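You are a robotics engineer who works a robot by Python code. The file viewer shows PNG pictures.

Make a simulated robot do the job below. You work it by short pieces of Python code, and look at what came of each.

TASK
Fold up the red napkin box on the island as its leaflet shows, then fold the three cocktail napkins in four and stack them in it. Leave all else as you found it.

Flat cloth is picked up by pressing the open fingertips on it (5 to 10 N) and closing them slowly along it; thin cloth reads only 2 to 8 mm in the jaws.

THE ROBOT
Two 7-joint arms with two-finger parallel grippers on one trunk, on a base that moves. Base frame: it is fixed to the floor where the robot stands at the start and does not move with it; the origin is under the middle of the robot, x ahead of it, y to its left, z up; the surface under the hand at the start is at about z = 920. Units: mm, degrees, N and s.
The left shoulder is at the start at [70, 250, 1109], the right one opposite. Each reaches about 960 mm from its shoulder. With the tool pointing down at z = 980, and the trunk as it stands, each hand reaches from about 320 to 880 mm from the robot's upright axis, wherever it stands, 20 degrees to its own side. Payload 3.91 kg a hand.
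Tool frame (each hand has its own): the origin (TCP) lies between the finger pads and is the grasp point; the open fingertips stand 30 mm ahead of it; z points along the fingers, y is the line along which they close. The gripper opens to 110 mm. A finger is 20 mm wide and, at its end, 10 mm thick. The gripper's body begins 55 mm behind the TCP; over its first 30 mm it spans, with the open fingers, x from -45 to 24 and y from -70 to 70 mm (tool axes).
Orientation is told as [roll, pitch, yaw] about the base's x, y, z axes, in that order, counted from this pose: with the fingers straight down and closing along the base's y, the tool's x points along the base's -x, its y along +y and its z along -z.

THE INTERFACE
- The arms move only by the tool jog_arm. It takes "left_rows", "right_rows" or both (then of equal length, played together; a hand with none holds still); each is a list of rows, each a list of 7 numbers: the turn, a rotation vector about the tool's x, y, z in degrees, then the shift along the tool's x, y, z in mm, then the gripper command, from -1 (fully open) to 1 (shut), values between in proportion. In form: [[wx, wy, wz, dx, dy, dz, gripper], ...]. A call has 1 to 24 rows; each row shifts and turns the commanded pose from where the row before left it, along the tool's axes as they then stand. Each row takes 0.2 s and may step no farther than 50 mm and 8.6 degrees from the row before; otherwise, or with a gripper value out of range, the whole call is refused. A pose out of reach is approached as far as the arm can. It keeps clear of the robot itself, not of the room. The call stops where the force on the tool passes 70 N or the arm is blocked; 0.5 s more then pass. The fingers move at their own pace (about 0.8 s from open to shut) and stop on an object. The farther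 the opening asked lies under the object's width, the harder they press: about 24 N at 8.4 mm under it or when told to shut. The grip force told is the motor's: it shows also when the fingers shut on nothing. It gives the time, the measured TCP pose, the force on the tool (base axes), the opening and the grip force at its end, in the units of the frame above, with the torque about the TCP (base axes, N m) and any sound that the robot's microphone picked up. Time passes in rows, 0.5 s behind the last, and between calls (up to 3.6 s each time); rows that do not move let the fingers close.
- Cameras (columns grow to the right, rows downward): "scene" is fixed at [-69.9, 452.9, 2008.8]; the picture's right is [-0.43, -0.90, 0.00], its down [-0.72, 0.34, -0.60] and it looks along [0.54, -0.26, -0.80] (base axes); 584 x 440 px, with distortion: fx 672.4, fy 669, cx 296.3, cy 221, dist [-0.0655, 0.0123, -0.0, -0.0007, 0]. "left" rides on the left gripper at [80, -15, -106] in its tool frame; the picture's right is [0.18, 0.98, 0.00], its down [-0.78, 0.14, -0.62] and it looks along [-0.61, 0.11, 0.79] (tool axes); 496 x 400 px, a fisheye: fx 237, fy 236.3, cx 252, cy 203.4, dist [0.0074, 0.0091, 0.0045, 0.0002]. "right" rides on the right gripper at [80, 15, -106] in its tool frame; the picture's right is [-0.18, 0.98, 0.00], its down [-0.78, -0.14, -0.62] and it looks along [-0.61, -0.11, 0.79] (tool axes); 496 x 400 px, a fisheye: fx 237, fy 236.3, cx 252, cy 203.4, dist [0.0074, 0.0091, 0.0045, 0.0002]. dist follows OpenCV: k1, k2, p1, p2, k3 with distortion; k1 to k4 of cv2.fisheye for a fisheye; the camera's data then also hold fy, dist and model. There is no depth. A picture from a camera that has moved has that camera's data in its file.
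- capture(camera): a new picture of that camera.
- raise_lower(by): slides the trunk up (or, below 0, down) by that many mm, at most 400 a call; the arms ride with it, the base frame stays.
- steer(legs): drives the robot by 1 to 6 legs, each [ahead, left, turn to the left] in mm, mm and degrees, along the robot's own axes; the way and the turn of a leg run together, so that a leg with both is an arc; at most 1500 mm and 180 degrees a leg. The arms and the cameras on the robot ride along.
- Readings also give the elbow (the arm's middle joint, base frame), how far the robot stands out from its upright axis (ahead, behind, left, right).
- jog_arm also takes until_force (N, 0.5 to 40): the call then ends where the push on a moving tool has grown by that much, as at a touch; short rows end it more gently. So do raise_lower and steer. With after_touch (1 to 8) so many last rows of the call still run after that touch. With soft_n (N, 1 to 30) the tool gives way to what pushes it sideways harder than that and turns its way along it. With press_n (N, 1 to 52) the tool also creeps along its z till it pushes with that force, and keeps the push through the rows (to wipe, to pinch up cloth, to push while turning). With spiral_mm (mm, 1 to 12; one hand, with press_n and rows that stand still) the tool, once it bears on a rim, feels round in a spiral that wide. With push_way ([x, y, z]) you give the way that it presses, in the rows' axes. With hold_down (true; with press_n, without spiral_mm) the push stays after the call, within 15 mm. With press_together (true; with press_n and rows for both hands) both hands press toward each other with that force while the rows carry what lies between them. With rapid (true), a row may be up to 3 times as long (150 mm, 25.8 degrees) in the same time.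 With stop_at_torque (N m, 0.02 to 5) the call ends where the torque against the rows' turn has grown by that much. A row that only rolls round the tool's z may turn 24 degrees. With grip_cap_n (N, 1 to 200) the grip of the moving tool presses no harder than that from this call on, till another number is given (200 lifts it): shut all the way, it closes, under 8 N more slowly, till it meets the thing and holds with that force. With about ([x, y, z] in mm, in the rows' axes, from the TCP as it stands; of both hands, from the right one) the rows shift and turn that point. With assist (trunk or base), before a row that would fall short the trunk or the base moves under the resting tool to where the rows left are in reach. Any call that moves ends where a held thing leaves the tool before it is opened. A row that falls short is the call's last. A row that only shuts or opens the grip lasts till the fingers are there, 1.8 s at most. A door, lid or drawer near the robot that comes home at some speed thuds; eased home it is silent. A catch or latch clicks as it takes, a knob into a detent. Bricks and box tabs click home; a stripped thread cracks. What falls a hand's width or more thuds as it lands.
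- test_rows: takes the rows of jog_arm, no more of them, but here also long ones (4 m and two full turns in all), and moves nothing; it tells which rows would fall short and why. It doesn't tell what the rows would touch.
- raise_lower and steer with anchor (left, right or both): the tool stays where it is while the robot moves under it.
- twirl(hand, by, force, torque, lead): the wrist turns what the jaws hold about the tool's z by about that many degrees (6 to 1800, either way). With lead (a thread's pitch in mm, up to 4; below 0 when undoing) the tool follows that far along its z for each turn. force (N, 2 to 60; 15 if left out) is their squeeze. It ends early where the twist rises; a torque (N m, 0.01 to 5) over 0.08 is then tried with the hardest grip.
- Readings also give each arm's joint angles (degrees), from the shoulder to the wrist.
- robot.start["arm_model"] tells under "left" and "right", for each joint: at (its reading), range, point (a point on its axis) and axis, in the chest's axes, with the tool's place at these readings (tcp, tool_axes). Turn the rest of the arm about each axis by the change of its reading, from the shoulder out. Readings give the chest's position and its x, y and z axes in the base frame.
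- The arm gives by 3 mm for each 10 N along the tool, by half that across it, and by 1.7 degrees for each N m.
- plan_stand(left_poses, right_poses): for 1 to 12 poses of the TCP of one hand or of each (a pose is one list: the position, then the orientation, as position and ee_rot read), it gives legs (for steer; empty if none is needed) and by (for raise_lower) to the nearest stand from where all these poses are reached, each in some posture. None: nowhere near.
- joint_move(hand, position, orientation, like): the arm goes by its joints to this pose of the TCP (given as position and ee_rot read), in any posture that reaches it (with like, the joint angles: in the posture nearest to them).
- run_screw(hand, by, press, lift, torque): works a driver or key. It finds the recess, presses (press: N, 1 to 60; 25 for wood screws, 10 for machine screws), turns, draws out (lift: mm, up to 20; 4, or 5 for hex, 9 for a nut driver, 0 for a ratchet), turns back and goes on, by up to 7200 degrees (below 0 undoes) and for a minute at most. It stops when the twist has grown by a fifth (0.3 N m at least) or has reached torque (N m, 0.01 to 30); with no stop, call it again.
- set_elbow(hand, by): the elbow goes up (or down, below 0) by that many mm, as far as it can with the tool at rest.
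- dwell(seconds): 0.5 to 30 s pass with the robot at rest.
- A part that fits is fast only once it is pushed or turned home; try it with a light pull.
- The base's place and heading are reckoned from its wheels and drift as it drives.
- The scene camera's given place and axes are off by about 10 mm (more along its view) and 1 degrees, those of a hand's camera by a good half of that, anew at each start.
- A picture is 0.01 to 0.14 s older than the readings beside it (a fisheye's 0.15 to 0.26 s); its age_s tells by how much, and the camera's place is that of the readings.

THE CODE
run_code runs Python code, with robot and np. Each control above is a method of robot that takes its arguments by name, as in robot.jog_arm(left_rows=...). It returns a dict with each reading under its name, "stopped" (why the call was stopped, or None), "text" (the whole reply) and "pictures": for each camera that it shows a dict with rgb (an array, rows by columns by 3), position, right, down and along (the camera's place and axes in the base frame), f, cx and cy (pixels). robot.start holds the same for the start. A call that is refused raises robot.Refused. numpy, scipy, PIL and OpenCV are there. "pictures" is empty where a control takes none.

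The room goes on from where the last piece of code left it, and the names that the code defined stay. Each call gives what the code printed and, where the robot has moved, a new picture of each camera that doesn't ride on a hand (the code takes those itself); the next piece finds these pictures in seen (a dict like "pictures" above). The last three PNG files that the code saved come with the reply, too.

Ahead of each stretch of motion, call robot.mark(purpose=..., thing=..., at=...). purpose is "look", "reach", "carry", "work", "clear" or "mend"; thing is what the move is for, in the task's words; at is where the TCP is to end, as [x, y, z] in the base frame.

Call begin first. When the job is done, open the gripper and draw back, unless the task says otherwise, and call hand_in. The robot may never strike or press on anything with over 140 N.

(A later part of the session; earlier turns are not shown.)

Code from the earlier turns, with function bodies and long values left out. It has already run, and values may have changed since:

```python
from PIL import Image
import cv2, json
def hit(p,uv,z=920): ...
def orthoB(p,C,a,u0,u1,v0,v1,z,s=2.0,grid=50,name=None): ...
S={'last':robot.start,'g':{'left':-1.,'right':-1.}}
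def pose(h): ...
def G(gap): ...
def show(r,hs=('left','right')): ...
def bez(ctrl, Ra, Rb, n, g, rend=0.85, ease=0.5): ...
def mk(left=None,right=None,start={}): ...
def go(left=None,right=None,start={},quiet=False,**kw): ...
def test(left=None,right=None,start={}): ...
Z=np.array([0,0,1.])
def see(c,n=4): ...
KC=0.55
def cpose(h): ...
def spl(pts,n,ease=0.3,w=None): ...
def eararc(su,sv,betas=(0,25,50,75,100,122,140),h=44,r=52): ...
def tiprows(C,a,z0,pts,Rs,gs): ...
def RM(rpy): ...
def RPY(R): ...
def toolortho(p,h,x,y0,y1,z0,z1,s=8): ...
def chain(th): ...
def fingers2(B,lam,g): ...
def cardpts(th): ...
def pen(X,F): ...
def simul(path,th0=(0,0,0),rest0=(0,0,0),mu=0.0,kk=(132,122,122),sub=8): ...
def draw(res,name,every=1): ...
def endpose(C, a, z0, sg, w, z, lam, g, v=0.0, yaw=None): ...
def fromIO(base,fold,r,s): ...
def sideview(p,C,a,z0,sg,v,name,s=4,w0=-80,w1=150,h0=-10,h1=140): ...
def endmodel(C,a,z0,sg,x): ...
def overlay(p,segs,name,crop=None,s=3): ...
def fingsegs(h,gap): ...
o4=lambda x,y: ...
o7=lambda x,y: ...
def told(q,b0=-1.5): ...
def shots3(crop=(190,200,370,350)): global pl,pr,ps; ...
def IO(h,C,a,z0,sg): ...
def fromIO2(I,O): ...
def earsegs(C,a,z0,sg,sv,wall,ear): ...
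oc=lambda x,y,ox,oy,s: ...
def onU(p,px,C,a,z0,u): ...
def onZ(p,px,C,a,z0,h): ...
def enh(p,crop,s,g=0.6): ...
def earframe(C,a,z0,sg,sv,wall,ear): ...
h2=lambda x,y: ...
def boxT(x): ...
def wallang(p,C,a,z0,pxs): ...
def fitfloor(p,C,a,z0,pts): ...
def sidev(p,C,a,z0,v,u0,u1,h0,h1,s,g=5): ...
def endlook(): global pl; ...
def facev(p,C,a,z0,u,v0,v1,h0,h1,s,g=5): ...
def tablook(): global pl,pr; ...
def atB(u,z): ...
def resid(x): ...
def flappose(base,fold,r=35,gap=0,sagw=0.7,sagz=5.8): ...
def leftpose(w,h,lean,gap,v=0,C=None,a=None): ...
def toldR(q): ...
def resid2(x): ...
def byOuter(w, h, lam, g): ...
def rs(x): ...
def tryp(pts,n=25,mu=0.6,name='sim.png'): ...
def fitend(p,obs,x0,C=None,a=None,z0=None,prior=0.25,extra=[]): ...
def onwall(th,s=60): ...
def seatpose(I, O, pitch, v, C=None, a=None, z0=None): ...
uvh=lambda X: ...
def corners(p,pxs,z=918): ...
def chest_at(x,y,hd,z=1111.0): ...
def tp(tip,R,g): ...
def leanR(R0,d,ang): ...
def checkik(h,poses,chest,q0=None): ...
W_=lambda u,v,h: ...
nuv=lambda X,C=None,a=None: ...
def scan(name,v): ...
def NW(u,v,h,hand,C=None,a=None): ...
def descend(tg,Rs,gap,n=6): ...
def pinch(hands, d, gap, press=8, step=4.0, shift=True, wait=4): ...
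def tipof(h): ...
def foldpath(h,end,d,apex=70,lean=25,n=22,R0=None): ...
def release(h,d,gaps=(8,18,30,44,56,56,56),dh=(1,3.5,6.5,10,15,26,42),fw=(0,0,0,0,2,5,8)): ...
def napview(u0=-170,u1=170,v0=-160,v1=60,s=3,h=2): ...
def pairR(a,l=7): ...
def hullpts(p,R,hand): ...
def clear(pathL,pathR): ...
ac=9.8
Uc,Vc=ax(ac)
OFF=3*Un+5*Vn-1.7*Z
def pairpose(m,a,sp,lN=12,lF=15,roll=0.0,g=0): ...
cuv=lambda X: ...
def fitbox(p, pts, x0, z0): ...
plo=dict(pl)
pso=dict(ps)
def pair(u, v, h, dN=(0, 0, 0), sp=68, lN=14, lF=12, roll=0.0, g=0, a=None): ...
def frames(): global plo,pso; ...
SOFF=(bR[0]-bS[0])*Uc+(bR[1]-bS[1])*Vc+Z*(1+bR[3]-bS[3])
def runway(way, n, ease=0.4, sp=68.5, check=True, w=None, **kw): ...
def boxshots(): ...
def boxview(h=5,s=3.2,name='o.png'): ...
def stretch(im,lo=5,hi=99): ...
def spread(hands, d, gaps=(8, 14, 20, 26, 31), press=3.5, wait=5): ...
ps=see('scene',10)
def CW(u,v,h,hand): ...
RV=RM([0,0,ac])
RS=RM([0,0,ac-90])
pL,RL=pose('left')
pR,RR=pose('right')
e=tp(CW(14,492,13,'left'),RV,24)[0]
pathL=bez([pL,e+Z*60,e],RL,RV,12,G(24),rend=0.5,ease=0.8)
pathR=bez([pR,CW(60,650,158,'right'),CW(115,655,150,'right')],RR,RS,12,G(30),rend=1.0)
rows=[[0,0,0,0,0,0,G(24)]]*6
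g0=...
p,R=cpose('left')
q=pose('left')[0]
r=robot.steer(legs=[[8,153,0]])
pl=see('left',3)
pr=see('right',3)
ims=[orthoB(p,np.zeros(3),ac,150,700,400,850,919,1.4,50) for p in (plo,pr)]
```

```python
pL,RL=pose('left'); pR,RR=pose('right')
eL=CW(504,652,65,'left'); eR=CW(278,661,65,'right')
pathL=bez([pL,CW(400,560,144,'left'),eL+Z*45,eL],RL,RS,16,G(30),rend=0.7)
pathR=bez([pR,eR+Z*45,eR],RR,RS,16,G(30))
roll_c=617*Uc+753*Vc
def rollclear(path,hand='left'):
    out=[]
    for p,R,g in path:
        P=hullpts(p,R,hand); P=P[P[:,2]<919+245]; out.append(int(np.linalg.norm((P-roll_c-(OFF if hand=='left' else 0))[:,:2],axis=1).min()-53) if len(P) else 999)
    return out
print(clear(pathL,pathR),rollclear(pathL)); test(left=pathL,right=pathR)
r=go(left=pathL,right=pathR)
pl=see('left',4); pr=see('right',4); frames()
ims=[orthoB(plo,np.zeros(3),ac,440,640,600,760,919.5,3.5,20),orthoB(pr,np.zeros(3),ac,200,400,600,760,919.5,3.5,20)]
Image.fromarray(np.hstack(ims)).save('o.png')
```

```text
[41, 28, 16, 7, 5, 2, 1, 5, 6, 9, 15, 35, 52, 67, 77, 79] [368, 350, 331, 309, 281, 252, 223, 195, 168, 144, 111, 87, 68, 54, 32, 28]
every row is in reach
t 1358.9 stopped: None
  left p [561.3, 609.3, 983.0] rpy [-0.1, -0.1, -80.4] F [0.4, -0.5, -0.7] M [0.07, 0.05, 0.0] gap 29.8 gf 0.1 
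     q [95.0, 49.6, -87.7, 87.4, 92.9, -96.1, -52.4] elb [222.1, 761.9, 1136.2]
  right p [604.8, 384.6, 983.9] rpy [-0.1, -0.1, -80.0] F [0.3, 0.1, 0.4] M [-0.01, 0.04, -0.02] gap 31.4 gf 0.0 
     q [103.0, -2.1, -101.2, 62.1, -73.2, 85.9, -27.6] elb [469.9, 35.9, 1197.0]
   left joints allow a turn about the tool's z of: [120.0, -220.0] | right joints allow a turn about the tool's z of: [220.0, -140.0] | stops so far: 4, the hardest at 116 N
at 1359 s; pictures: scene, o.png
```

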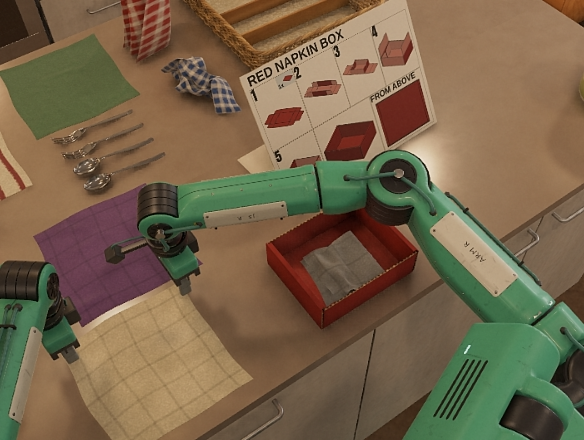

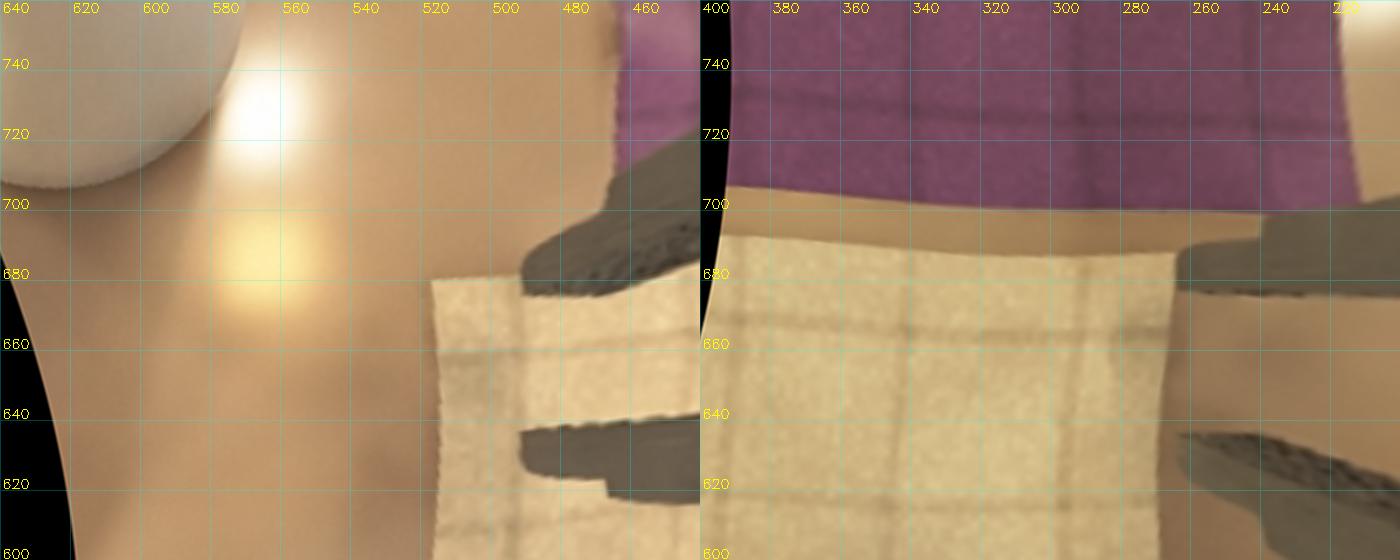

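```python
tg={'left':CW(507,655,3,'left'),'right':CW(275,662,3,'right')}
r=descend(tg,{'left':RS,'right':RS},30)
r=pinch(['left','right'],-Vc,30,press=10)
shots3((0,220,260,440))
Image.fromarray(np.hstack([enh(pl,(220,135,310,215),8,0.8),enh(pr,(215,135,305,215),8,0.8)])).save('s.png')
print('tips',np.round(cuv(tipof('left')-OFF),1),np.round(cuv(tipof('right')),1))
```

```text
t 1363.3 stopped: None
  left p [551.6, 612.6, 948.2] rpy [0.2, 0.0, -80.1] F [2.9, 0.8, 9.2] M [0.01, 0.03, 0.02] gap 1.9 gf 24.0 
     q [93.1, 51.5, -89.7, 89.8, 91.7, -92.4, -51.8] elb [211.9, 767.9, 1123.1]
  right p [592.4, 380.8, 950.1] rpy [0.3, 0.4, -80.6] F [2.8, -0.3, 10.3] M [0.04, 0.1, -0.02] gap 4.0 gf 2.3 
     q [101.0, -0.7, -102.3, 66.4, -75.1, 82.7, -24.3] elb [475.0, 26.9, 1181.1]
   left joints allow a turn about the tool's z of: [120.0, -220.0] | right joints allow a turn about the tool's z of: [210.0, -140.0] | stops so far: 4, the hardest at 116 N
tips [506.9 642.8   0.9] [274.6 648.7   1.1]
at 1363 s; pictures: scene, l.png, r.png, s.png
```

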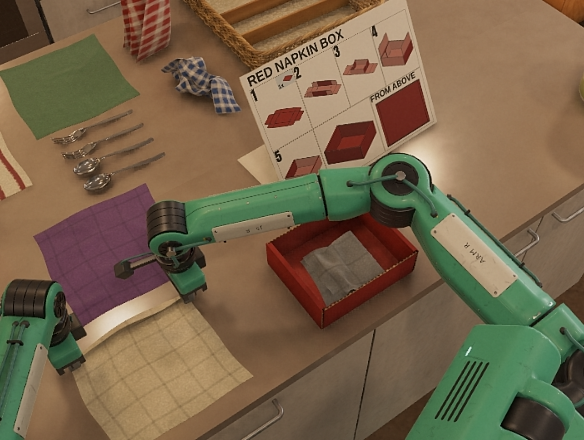

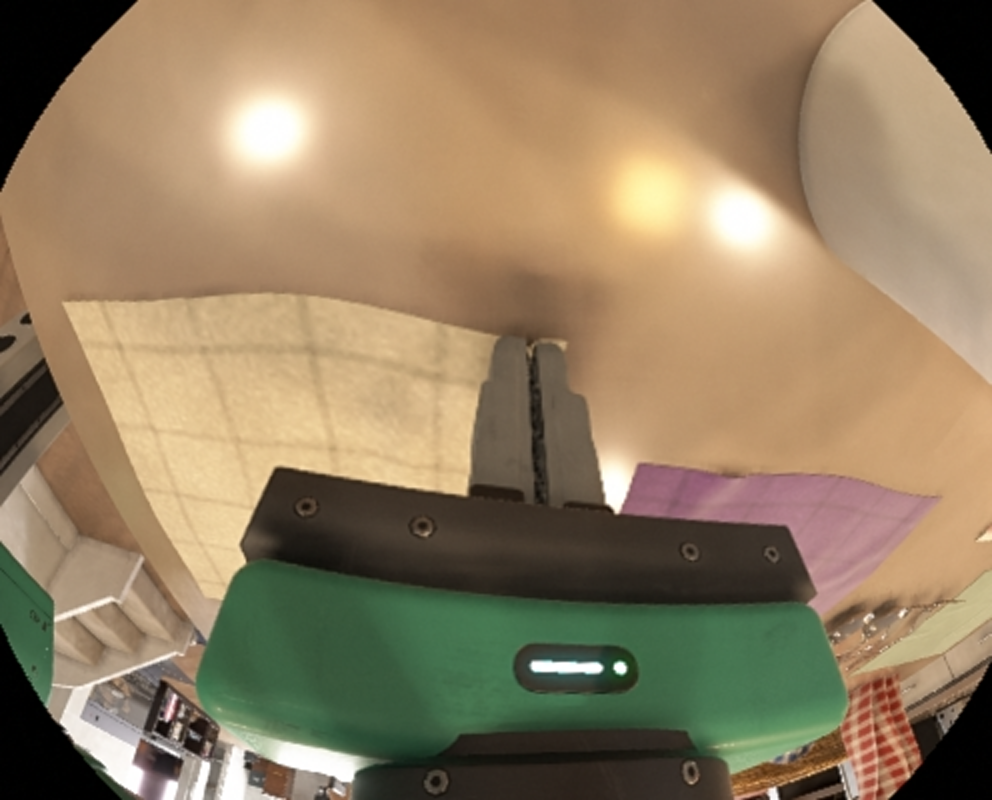

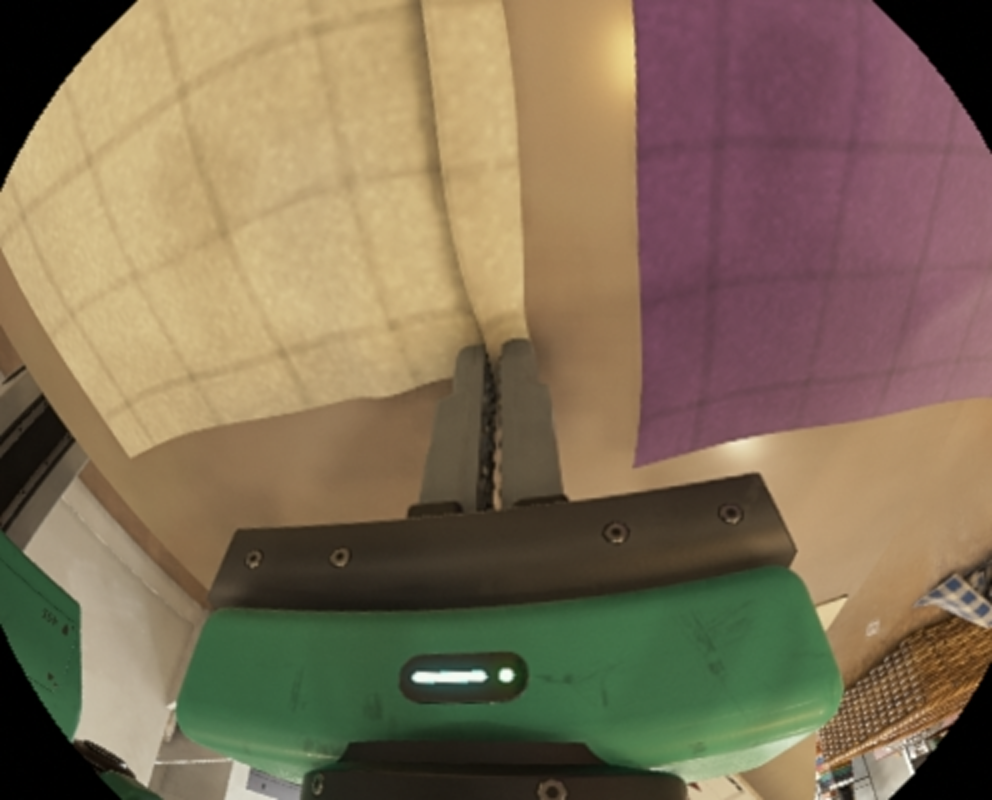

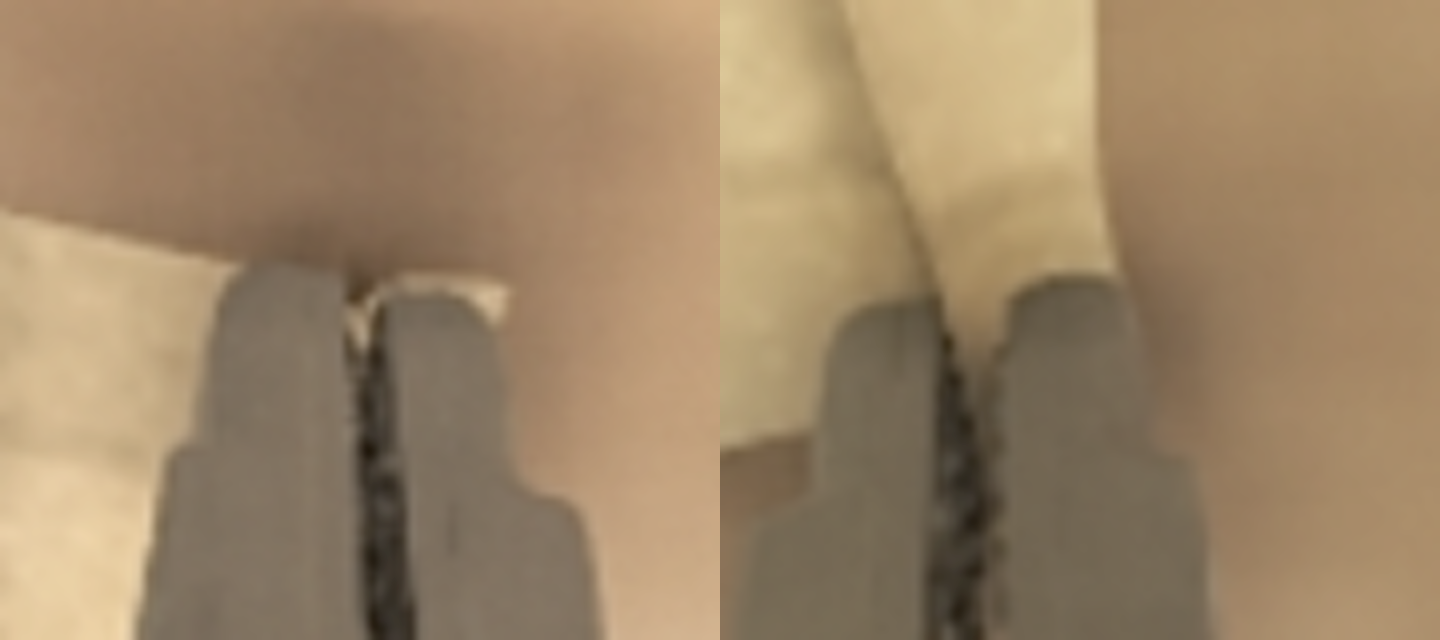

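```python
def side(u,v,h,sp,dv=0.0,dh=0.0,g=0,a=None):
    # both hands side by side; left is +sp/2 along Uc
    R=RS if a is None else RM([0,0,a-90])
    return tp(CW(u+sp/2,v+dv/2,h+dh/2,'left'),R,g),tp(CW(u-sp/2,v-dv/2,h-dh/2,'right'),R,g)
def runside(way,n,sp,ease=0.4,pre=0,w=None,start={},**kw):
    pp=spl(way,n,ease,w); prs=[side(q[0],q[1],q[2],sp,q[3],q[4]) for q in pp]
    pL_=[a for a,b in prs]; pR_=[b for a,b in prs]
    if pre:
        pL_=[(*start.get('left',pose('left')),1.0)]*pre+pL_; pR_=[(*start.get('right',pose('right')),1.0)]*pre+pR_
    c=clear(pL_,pR_); rc=rollclear(pL_); t=robot.test_rows(**mk(pL_,pR_,start))['text']
    if min(c)<10 or min(rc)<12 or 'every row is in reach' not in t: print(c,rc,t); return None
    r=go(left=pL_,right=pR_,start=start,**kw); print('tips',np.round(cuv(tipof('left')-OFF)),np.round(cuv(tipof('right'))),'gaps',r['left_finger_gap'],r['right_finger_gap'],r['stopped']); return r
spC=232.5
robot.mark(purpose='carry',thing='cream cocktail napkin',at=[float(v) for v in side(277,632,226,spC)[0][0]])
way=[(390.7,645.7,1,-6,0),(384,640,40,-5,0),(340,630,125,-2,0),(290,630,200,0,0),(277,632,226,0,0)]
r=runside(way,20,spC,0.6,pre=2,start={'left':cpose('left'),'right':cpose('right')},quiet=True)
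if r:
    shots3((0,220,260,440)); frames(); Image.fromarray(enh(ps,(60,140,340,400),3,0.9)).save('s.png')
```

```text
tips [393. 633. 225.] [160. 634. 227.] gaps 1.9 1.9 None
at 1368 s; pictures: scene, l.png, r.png, s.png
```

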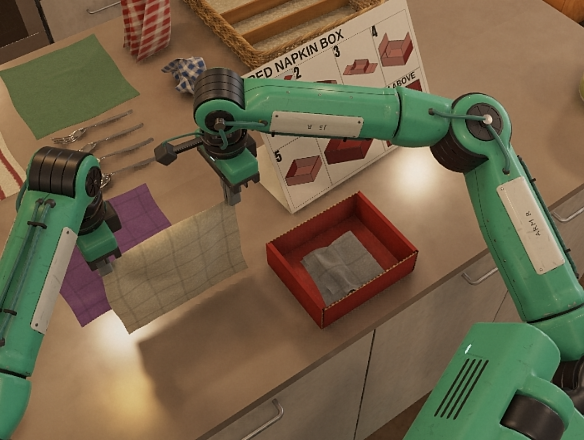

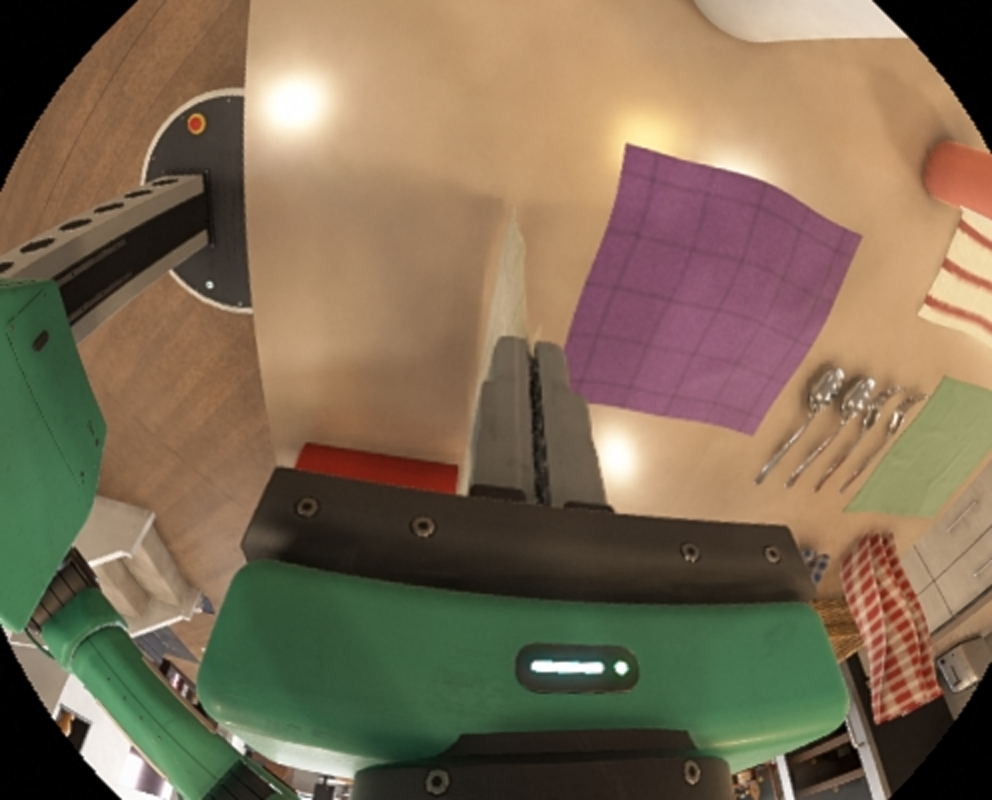

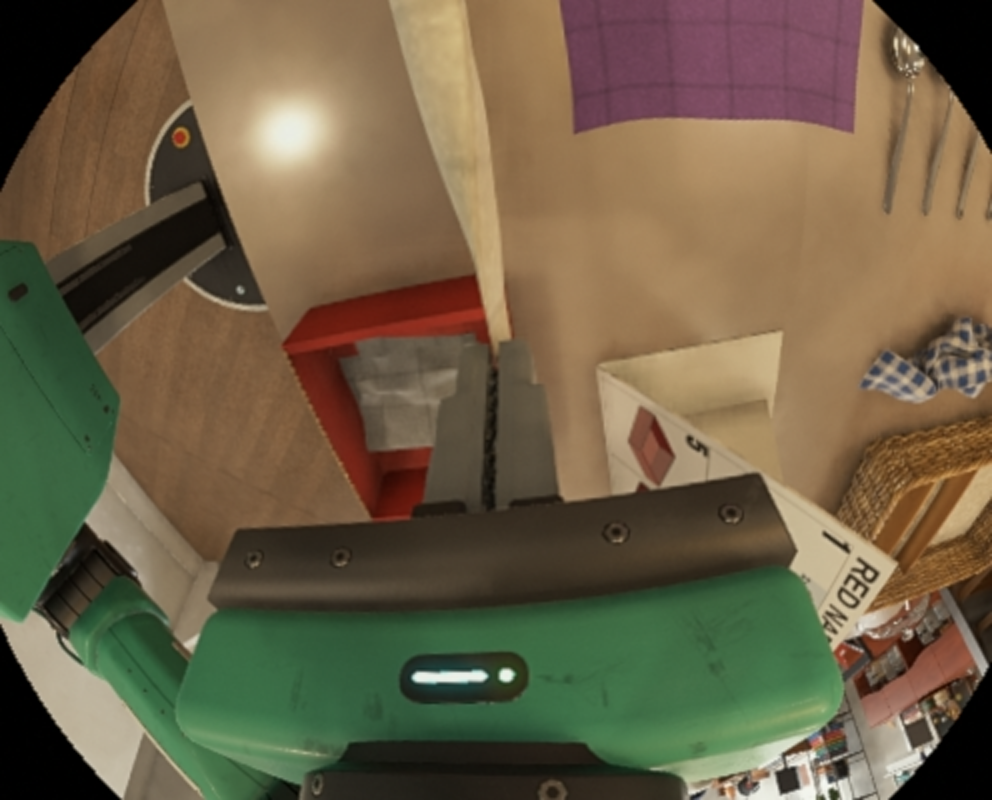

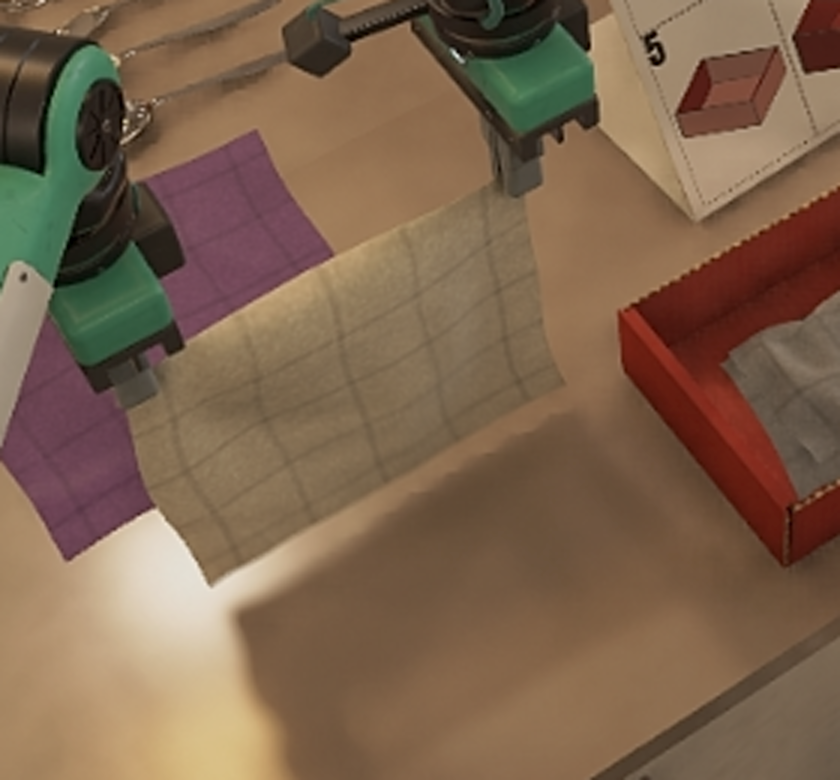

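```python
robot.mark(purpose='work',thing='cream cocktail napkin, first fold',at=[float(v) for v in side(277,505,100,spC)[0][0]])
way=[(277,633,226,0,0),(277,624,208,0,0),(277,590,196,0,0),(277,548,162,0,0),(277,506,102,0,0)]
r=runside(way,16,spC,0.4,quiet=True)
def tview(u0,u1,v0,v1,h=1,s=2,name='s.png',which=None):
    ims=[orthoB(p,np.zeros(3),ac,u0,u1,v0,v1,919+h,s,20) for p in (which or (plo,pr,pso))]
    Image.fromarray(np.hstack(ims)).save(name)
if r:
    shots3((0,220,260,440)); frames(); tview(130,430,440,680,1,2)
```

```text
tips [395. 505. 102.] [161. 505. 102.] gaps 1.9 1.9 None
at 1372 s; pictures: scene, l.png, r.png, s.png
```

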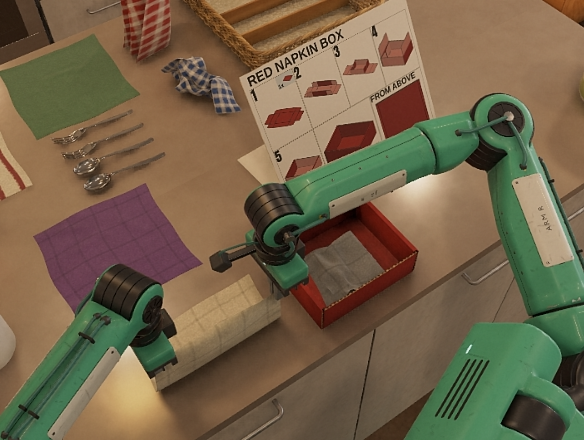

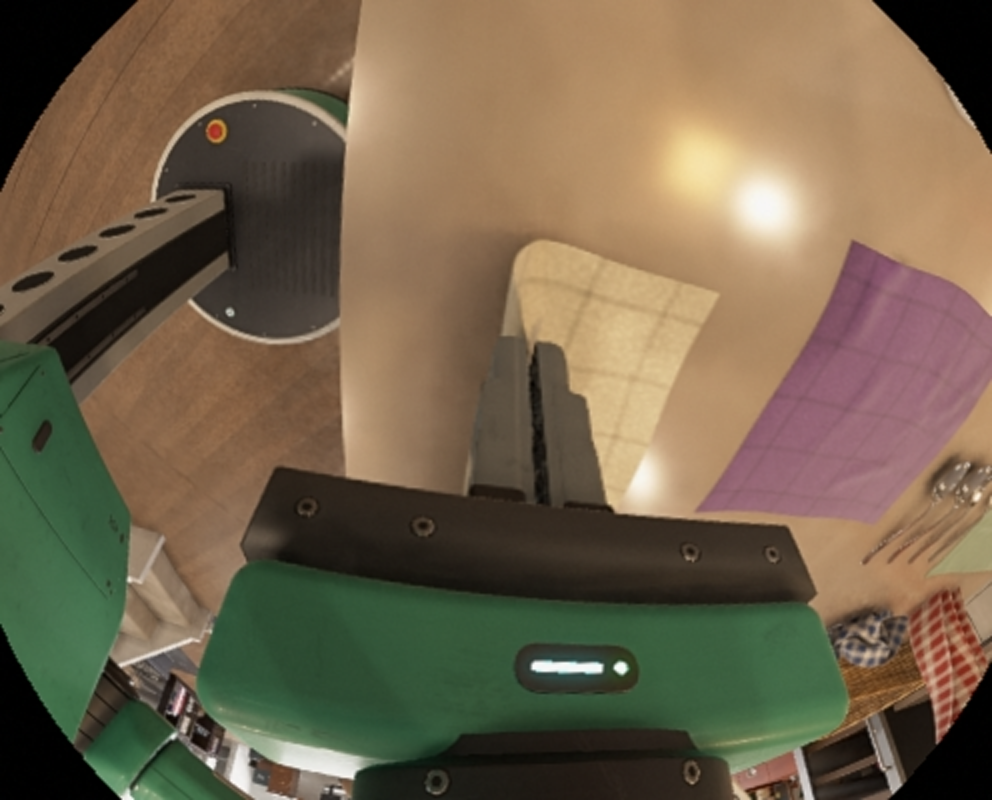

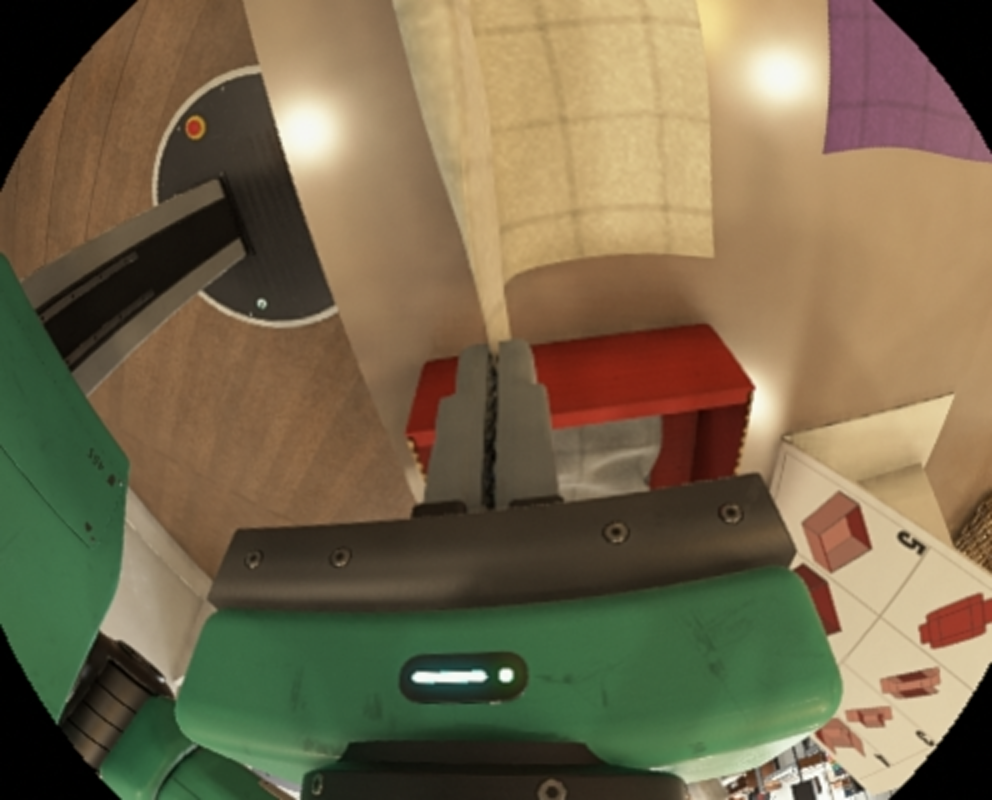

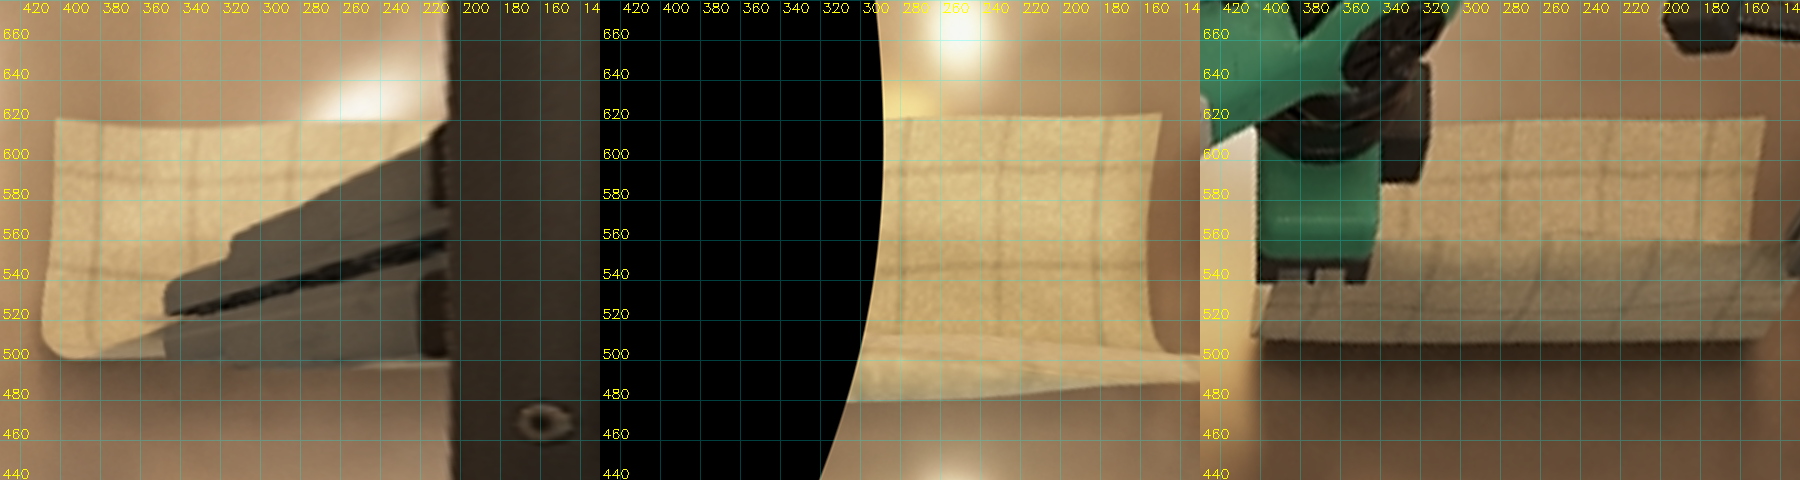

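```python
way=[(277.5,505,102,0,0),(277,517,85,-1,0),(276.5,546,65,-2,0),(276,573,36,-3,0),(276,586,4.5,-3,0)]
r=runside(way,14,spC+0.5,0.5,quiet=True)
if r:
    r=spread(['left','right'],Vc,gaps=(8,13,18,23,28),press=5,wait=4)
    print('tips',np.round(cuv(tipof('left')-OFF)),np.round(cuv(tipof('right'))))
    st={'left':cpose('left'),'right':cpose('right')}; pL=pose('left')[0]; pR=pose('right')[0]
    robot.mark(purpose='clear',thing='cream cocktail napkin',at=[float(v) for v in pL+Z*50])
    zs=(3,10,22,38,50); r=go(left=[(pL+Z*z,RS,G(28)) for z in zs],right=[(pR+Z*z,RS,G(28)) for z in zs],start=st,quiet=True)
    shots3((0,220,260,440)); frames(); tview(130,430,440,680,3,2)
```

```text
tips [391. 585.   5.] [159. 588.   4.] gaps 1.9 1.9 None
t 1377.6 stopped: None
  left p [526.9, 491.0, 949.2] rpy [-0.1, 0.0, -80.5] F [-0.8, -0.5, 4.5] M [0.02, 0.14, 0.01] gap 28.0 gf 0.0 
     q [100.5, 44.2, -99.8, 100.6, 96.8, -86.2, -35.1] elb [250.1, 738.9, 1164.1]
  right p [564.5, 258.9, 951.0] rpy [0.0, -0.4, -80.0] F [-0.4, 0.0, 2.6] M [-0.02, 0.06, -0.02] gap 27.7 gf 0.0 
     q [103.2, 17.5, -103.0, 90.5, -77.6, 81.4, -19.2] elb [482.1, -99.9, 1195.8]
   left joints allow a turn about the tool's z of: [130.0, -210.0] | right joints allow a turn about the tool's z of: [210.0, -150.0] | stops so far: 4, the hardest at 116 N
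tips [391. 598.   2.] [159. 600.   2.]
at 1379 s; pictures: scene, l.png, r.png, s.png
```

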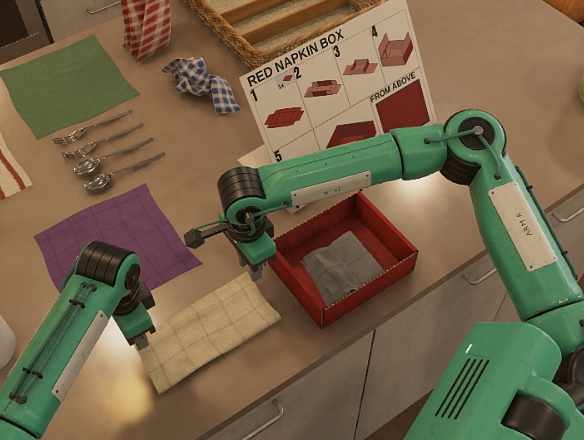

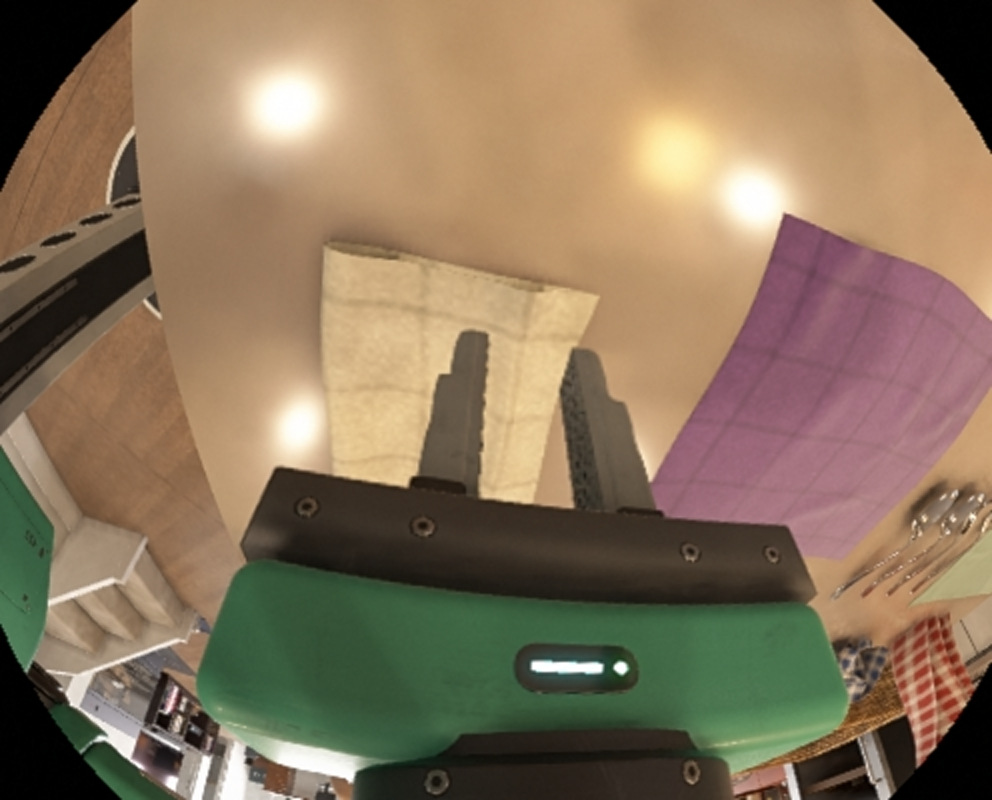

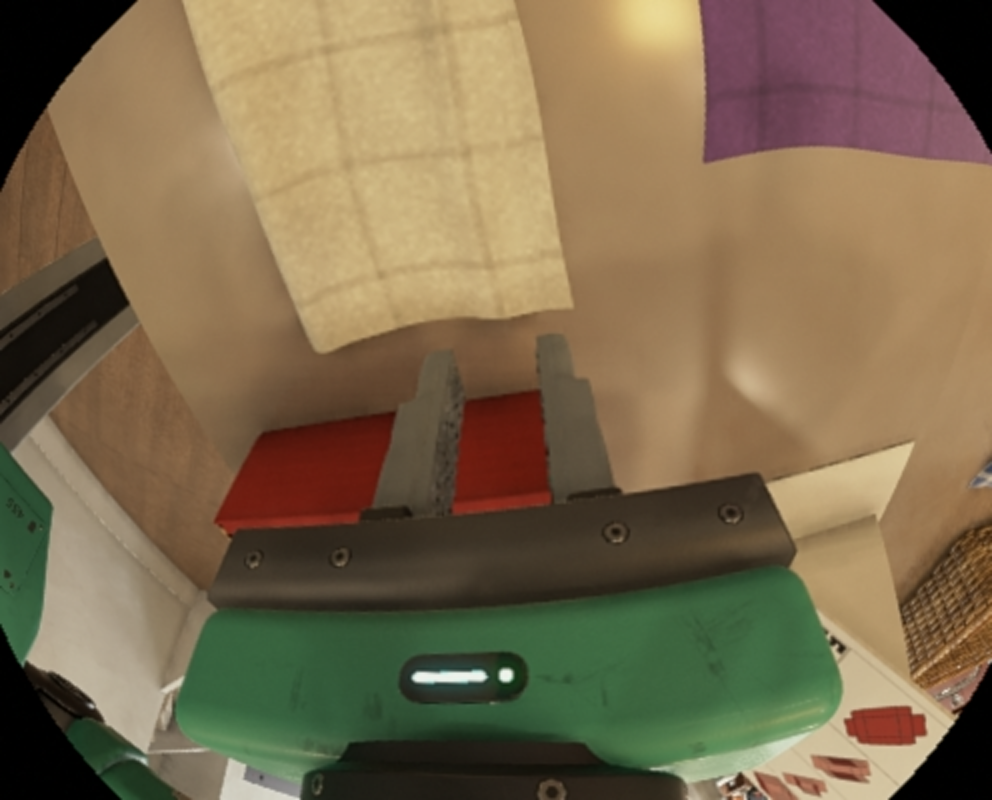

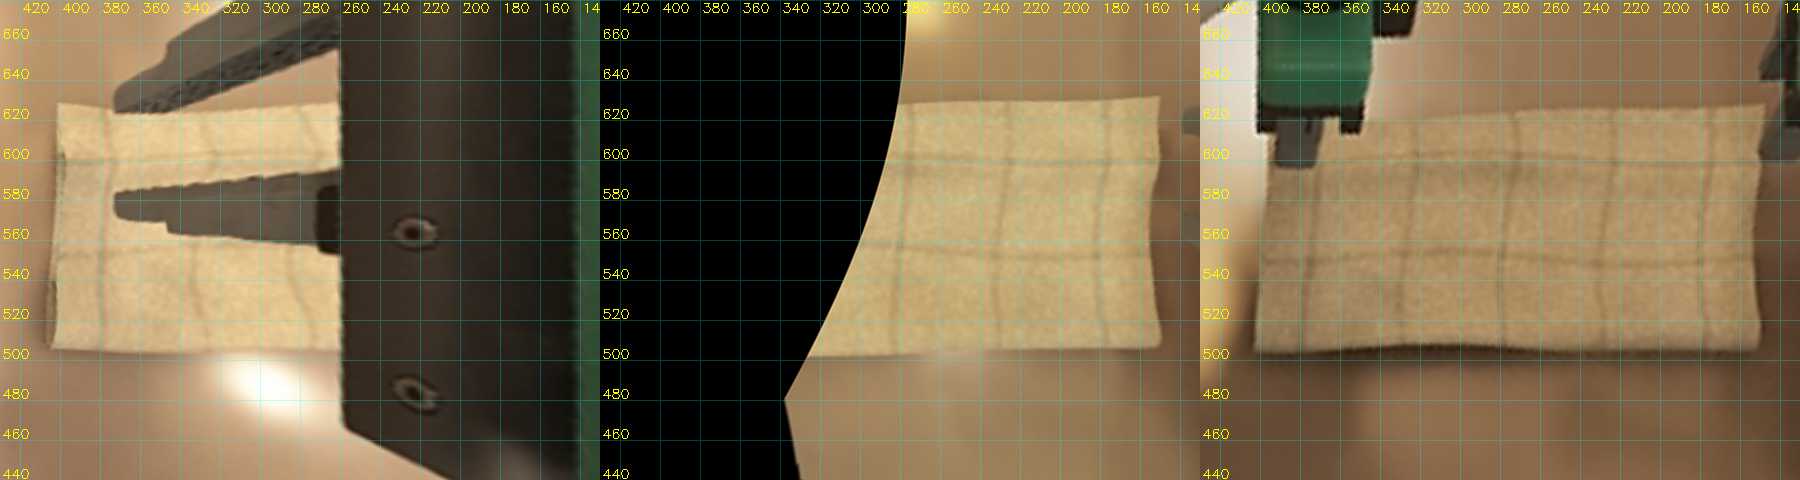

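```python
print(OFF,SOFF,KC)
shots3(); frames()
Image.fromarray(cv2.resize(ps['rgb'],None,fx=2,fy=2,interpolation=cv2.INTER_CUBIC)).save('s.png')
print(np.round(cuv(tipof('left')-OFF)),np.round(cuv(tipof('right'))))
```

```text
[ 4.51  3.69 -1.7 ] [-9.85  0.37  4.74] 0.55
[392. 597.  52.] [160. 600.  53.]
at 1379 s; pictures: l.png, r.png, s.png
```

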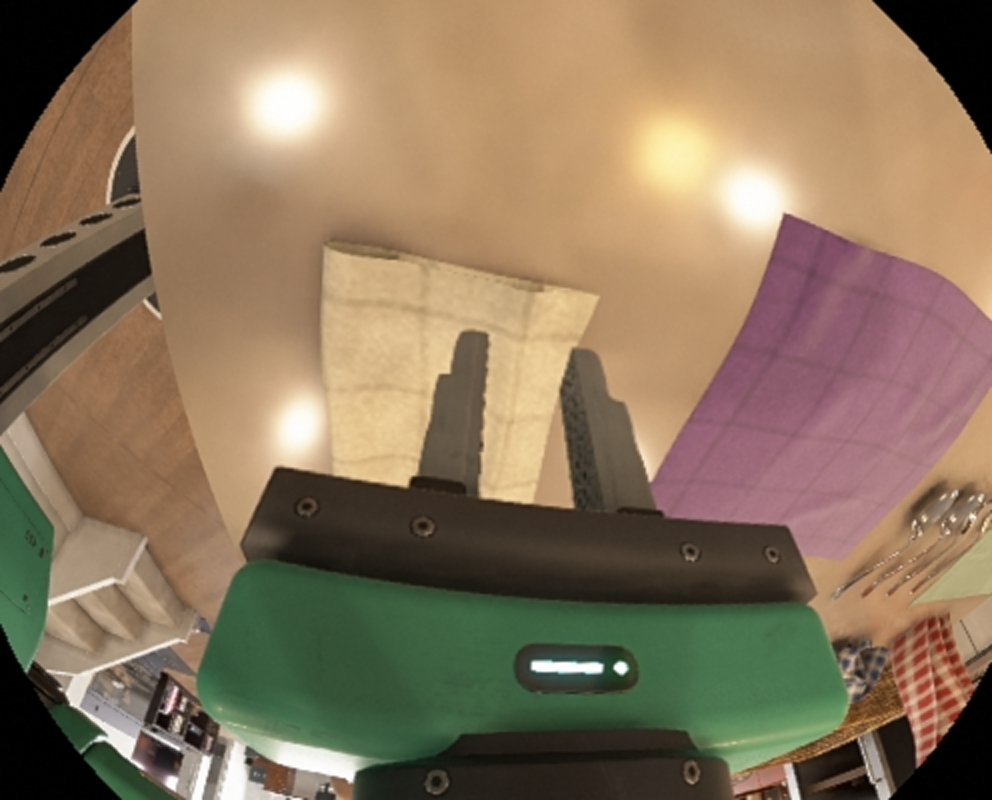

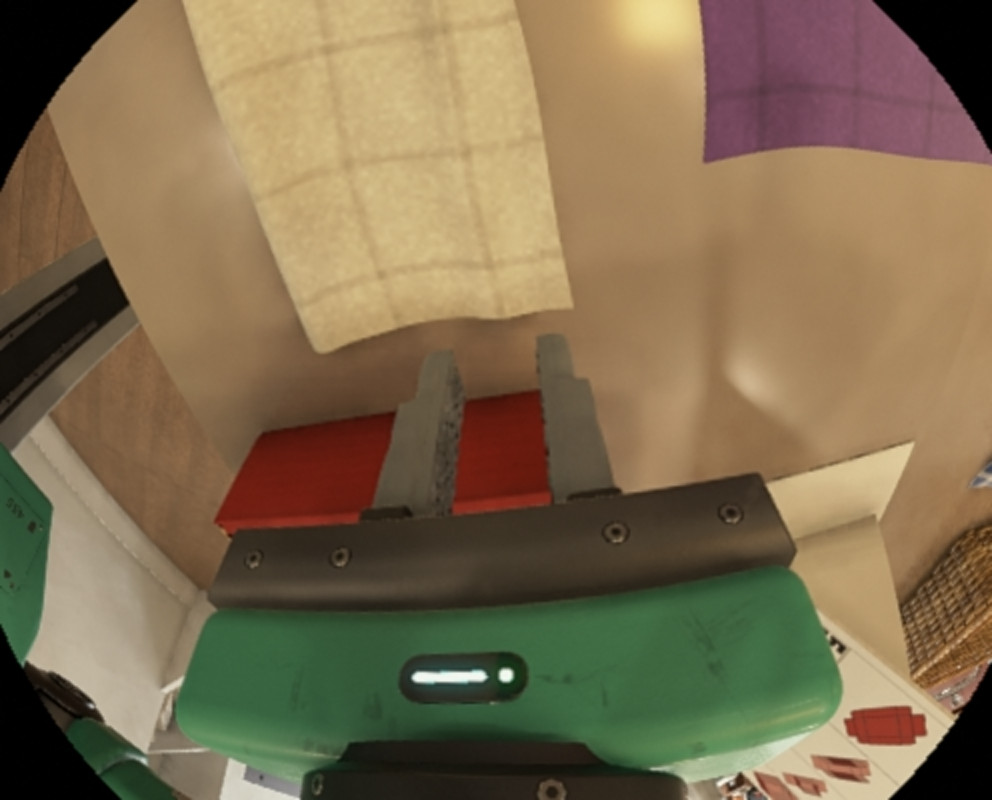

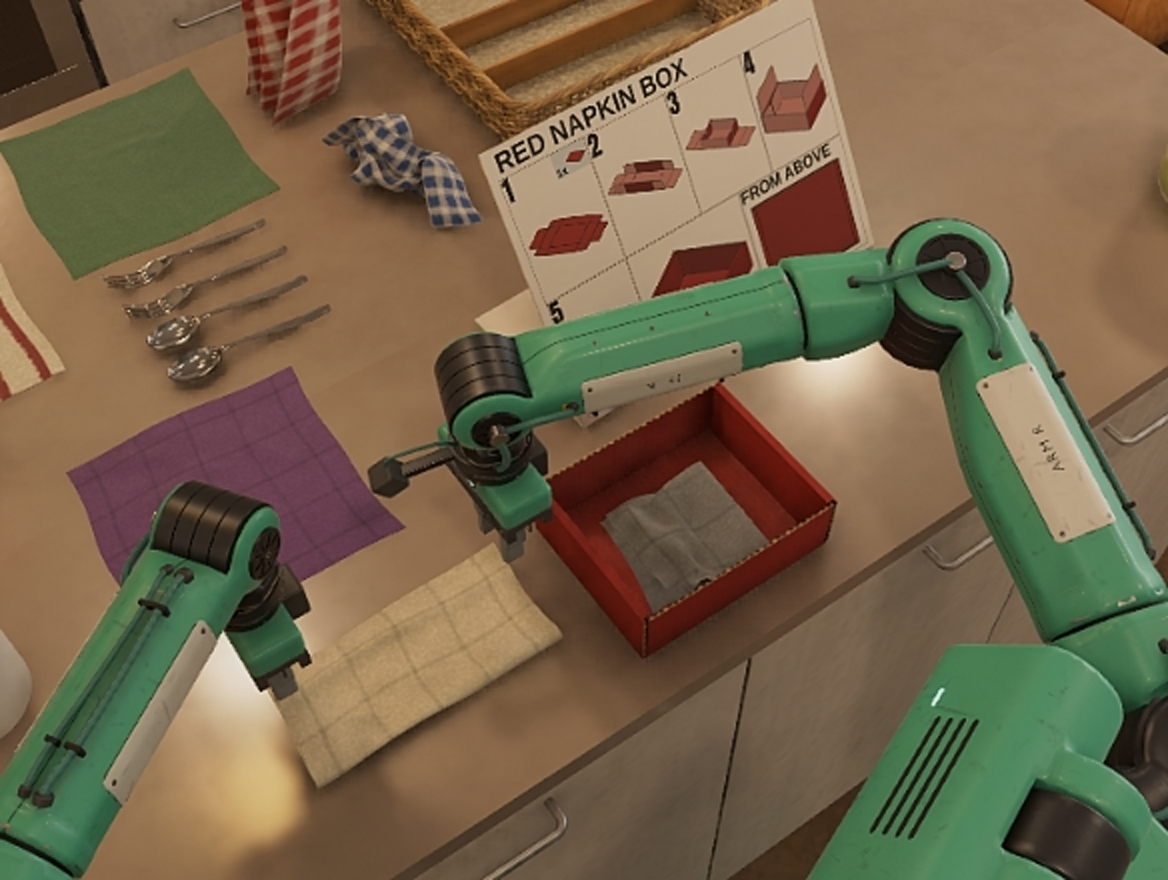

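```python
tview(100,440,470,660,h=2,s=2.0,name='o.png',which=(plo,pso))
Image.fromarray(enh(ps,(255,175,435,340),6,0.8)).save('s.png')
for nm,p,pts in (('L',plo,[(328,243),(599,296)]),('R',pr,[(322,352),(573,307)])):
    for q in pts: print(nm,q,np.round(cuv(hit(p,[h2(*q)],921))))
for q in [(321,786),(563,637),(492,543),(266,690)]: print('S',q,np.round(cuv(hit(pso,[h2(*q)],921))))
```

```text
L (328, 243) [406. 508.   2.]
L (599, 296) [401. 629.   2.]
R (322, 352) [150. 510.   2.]
R (573, 307) [150. 632.   2.]
S (321, 786) [400. 505.   2.]
S (563, 637) [151. 505.   2.]
S (492, 543) [149. 628.   2.]
S (266, 690) [397. 613.   2.]
at 1379 s; pictures: o.png, s.png
```

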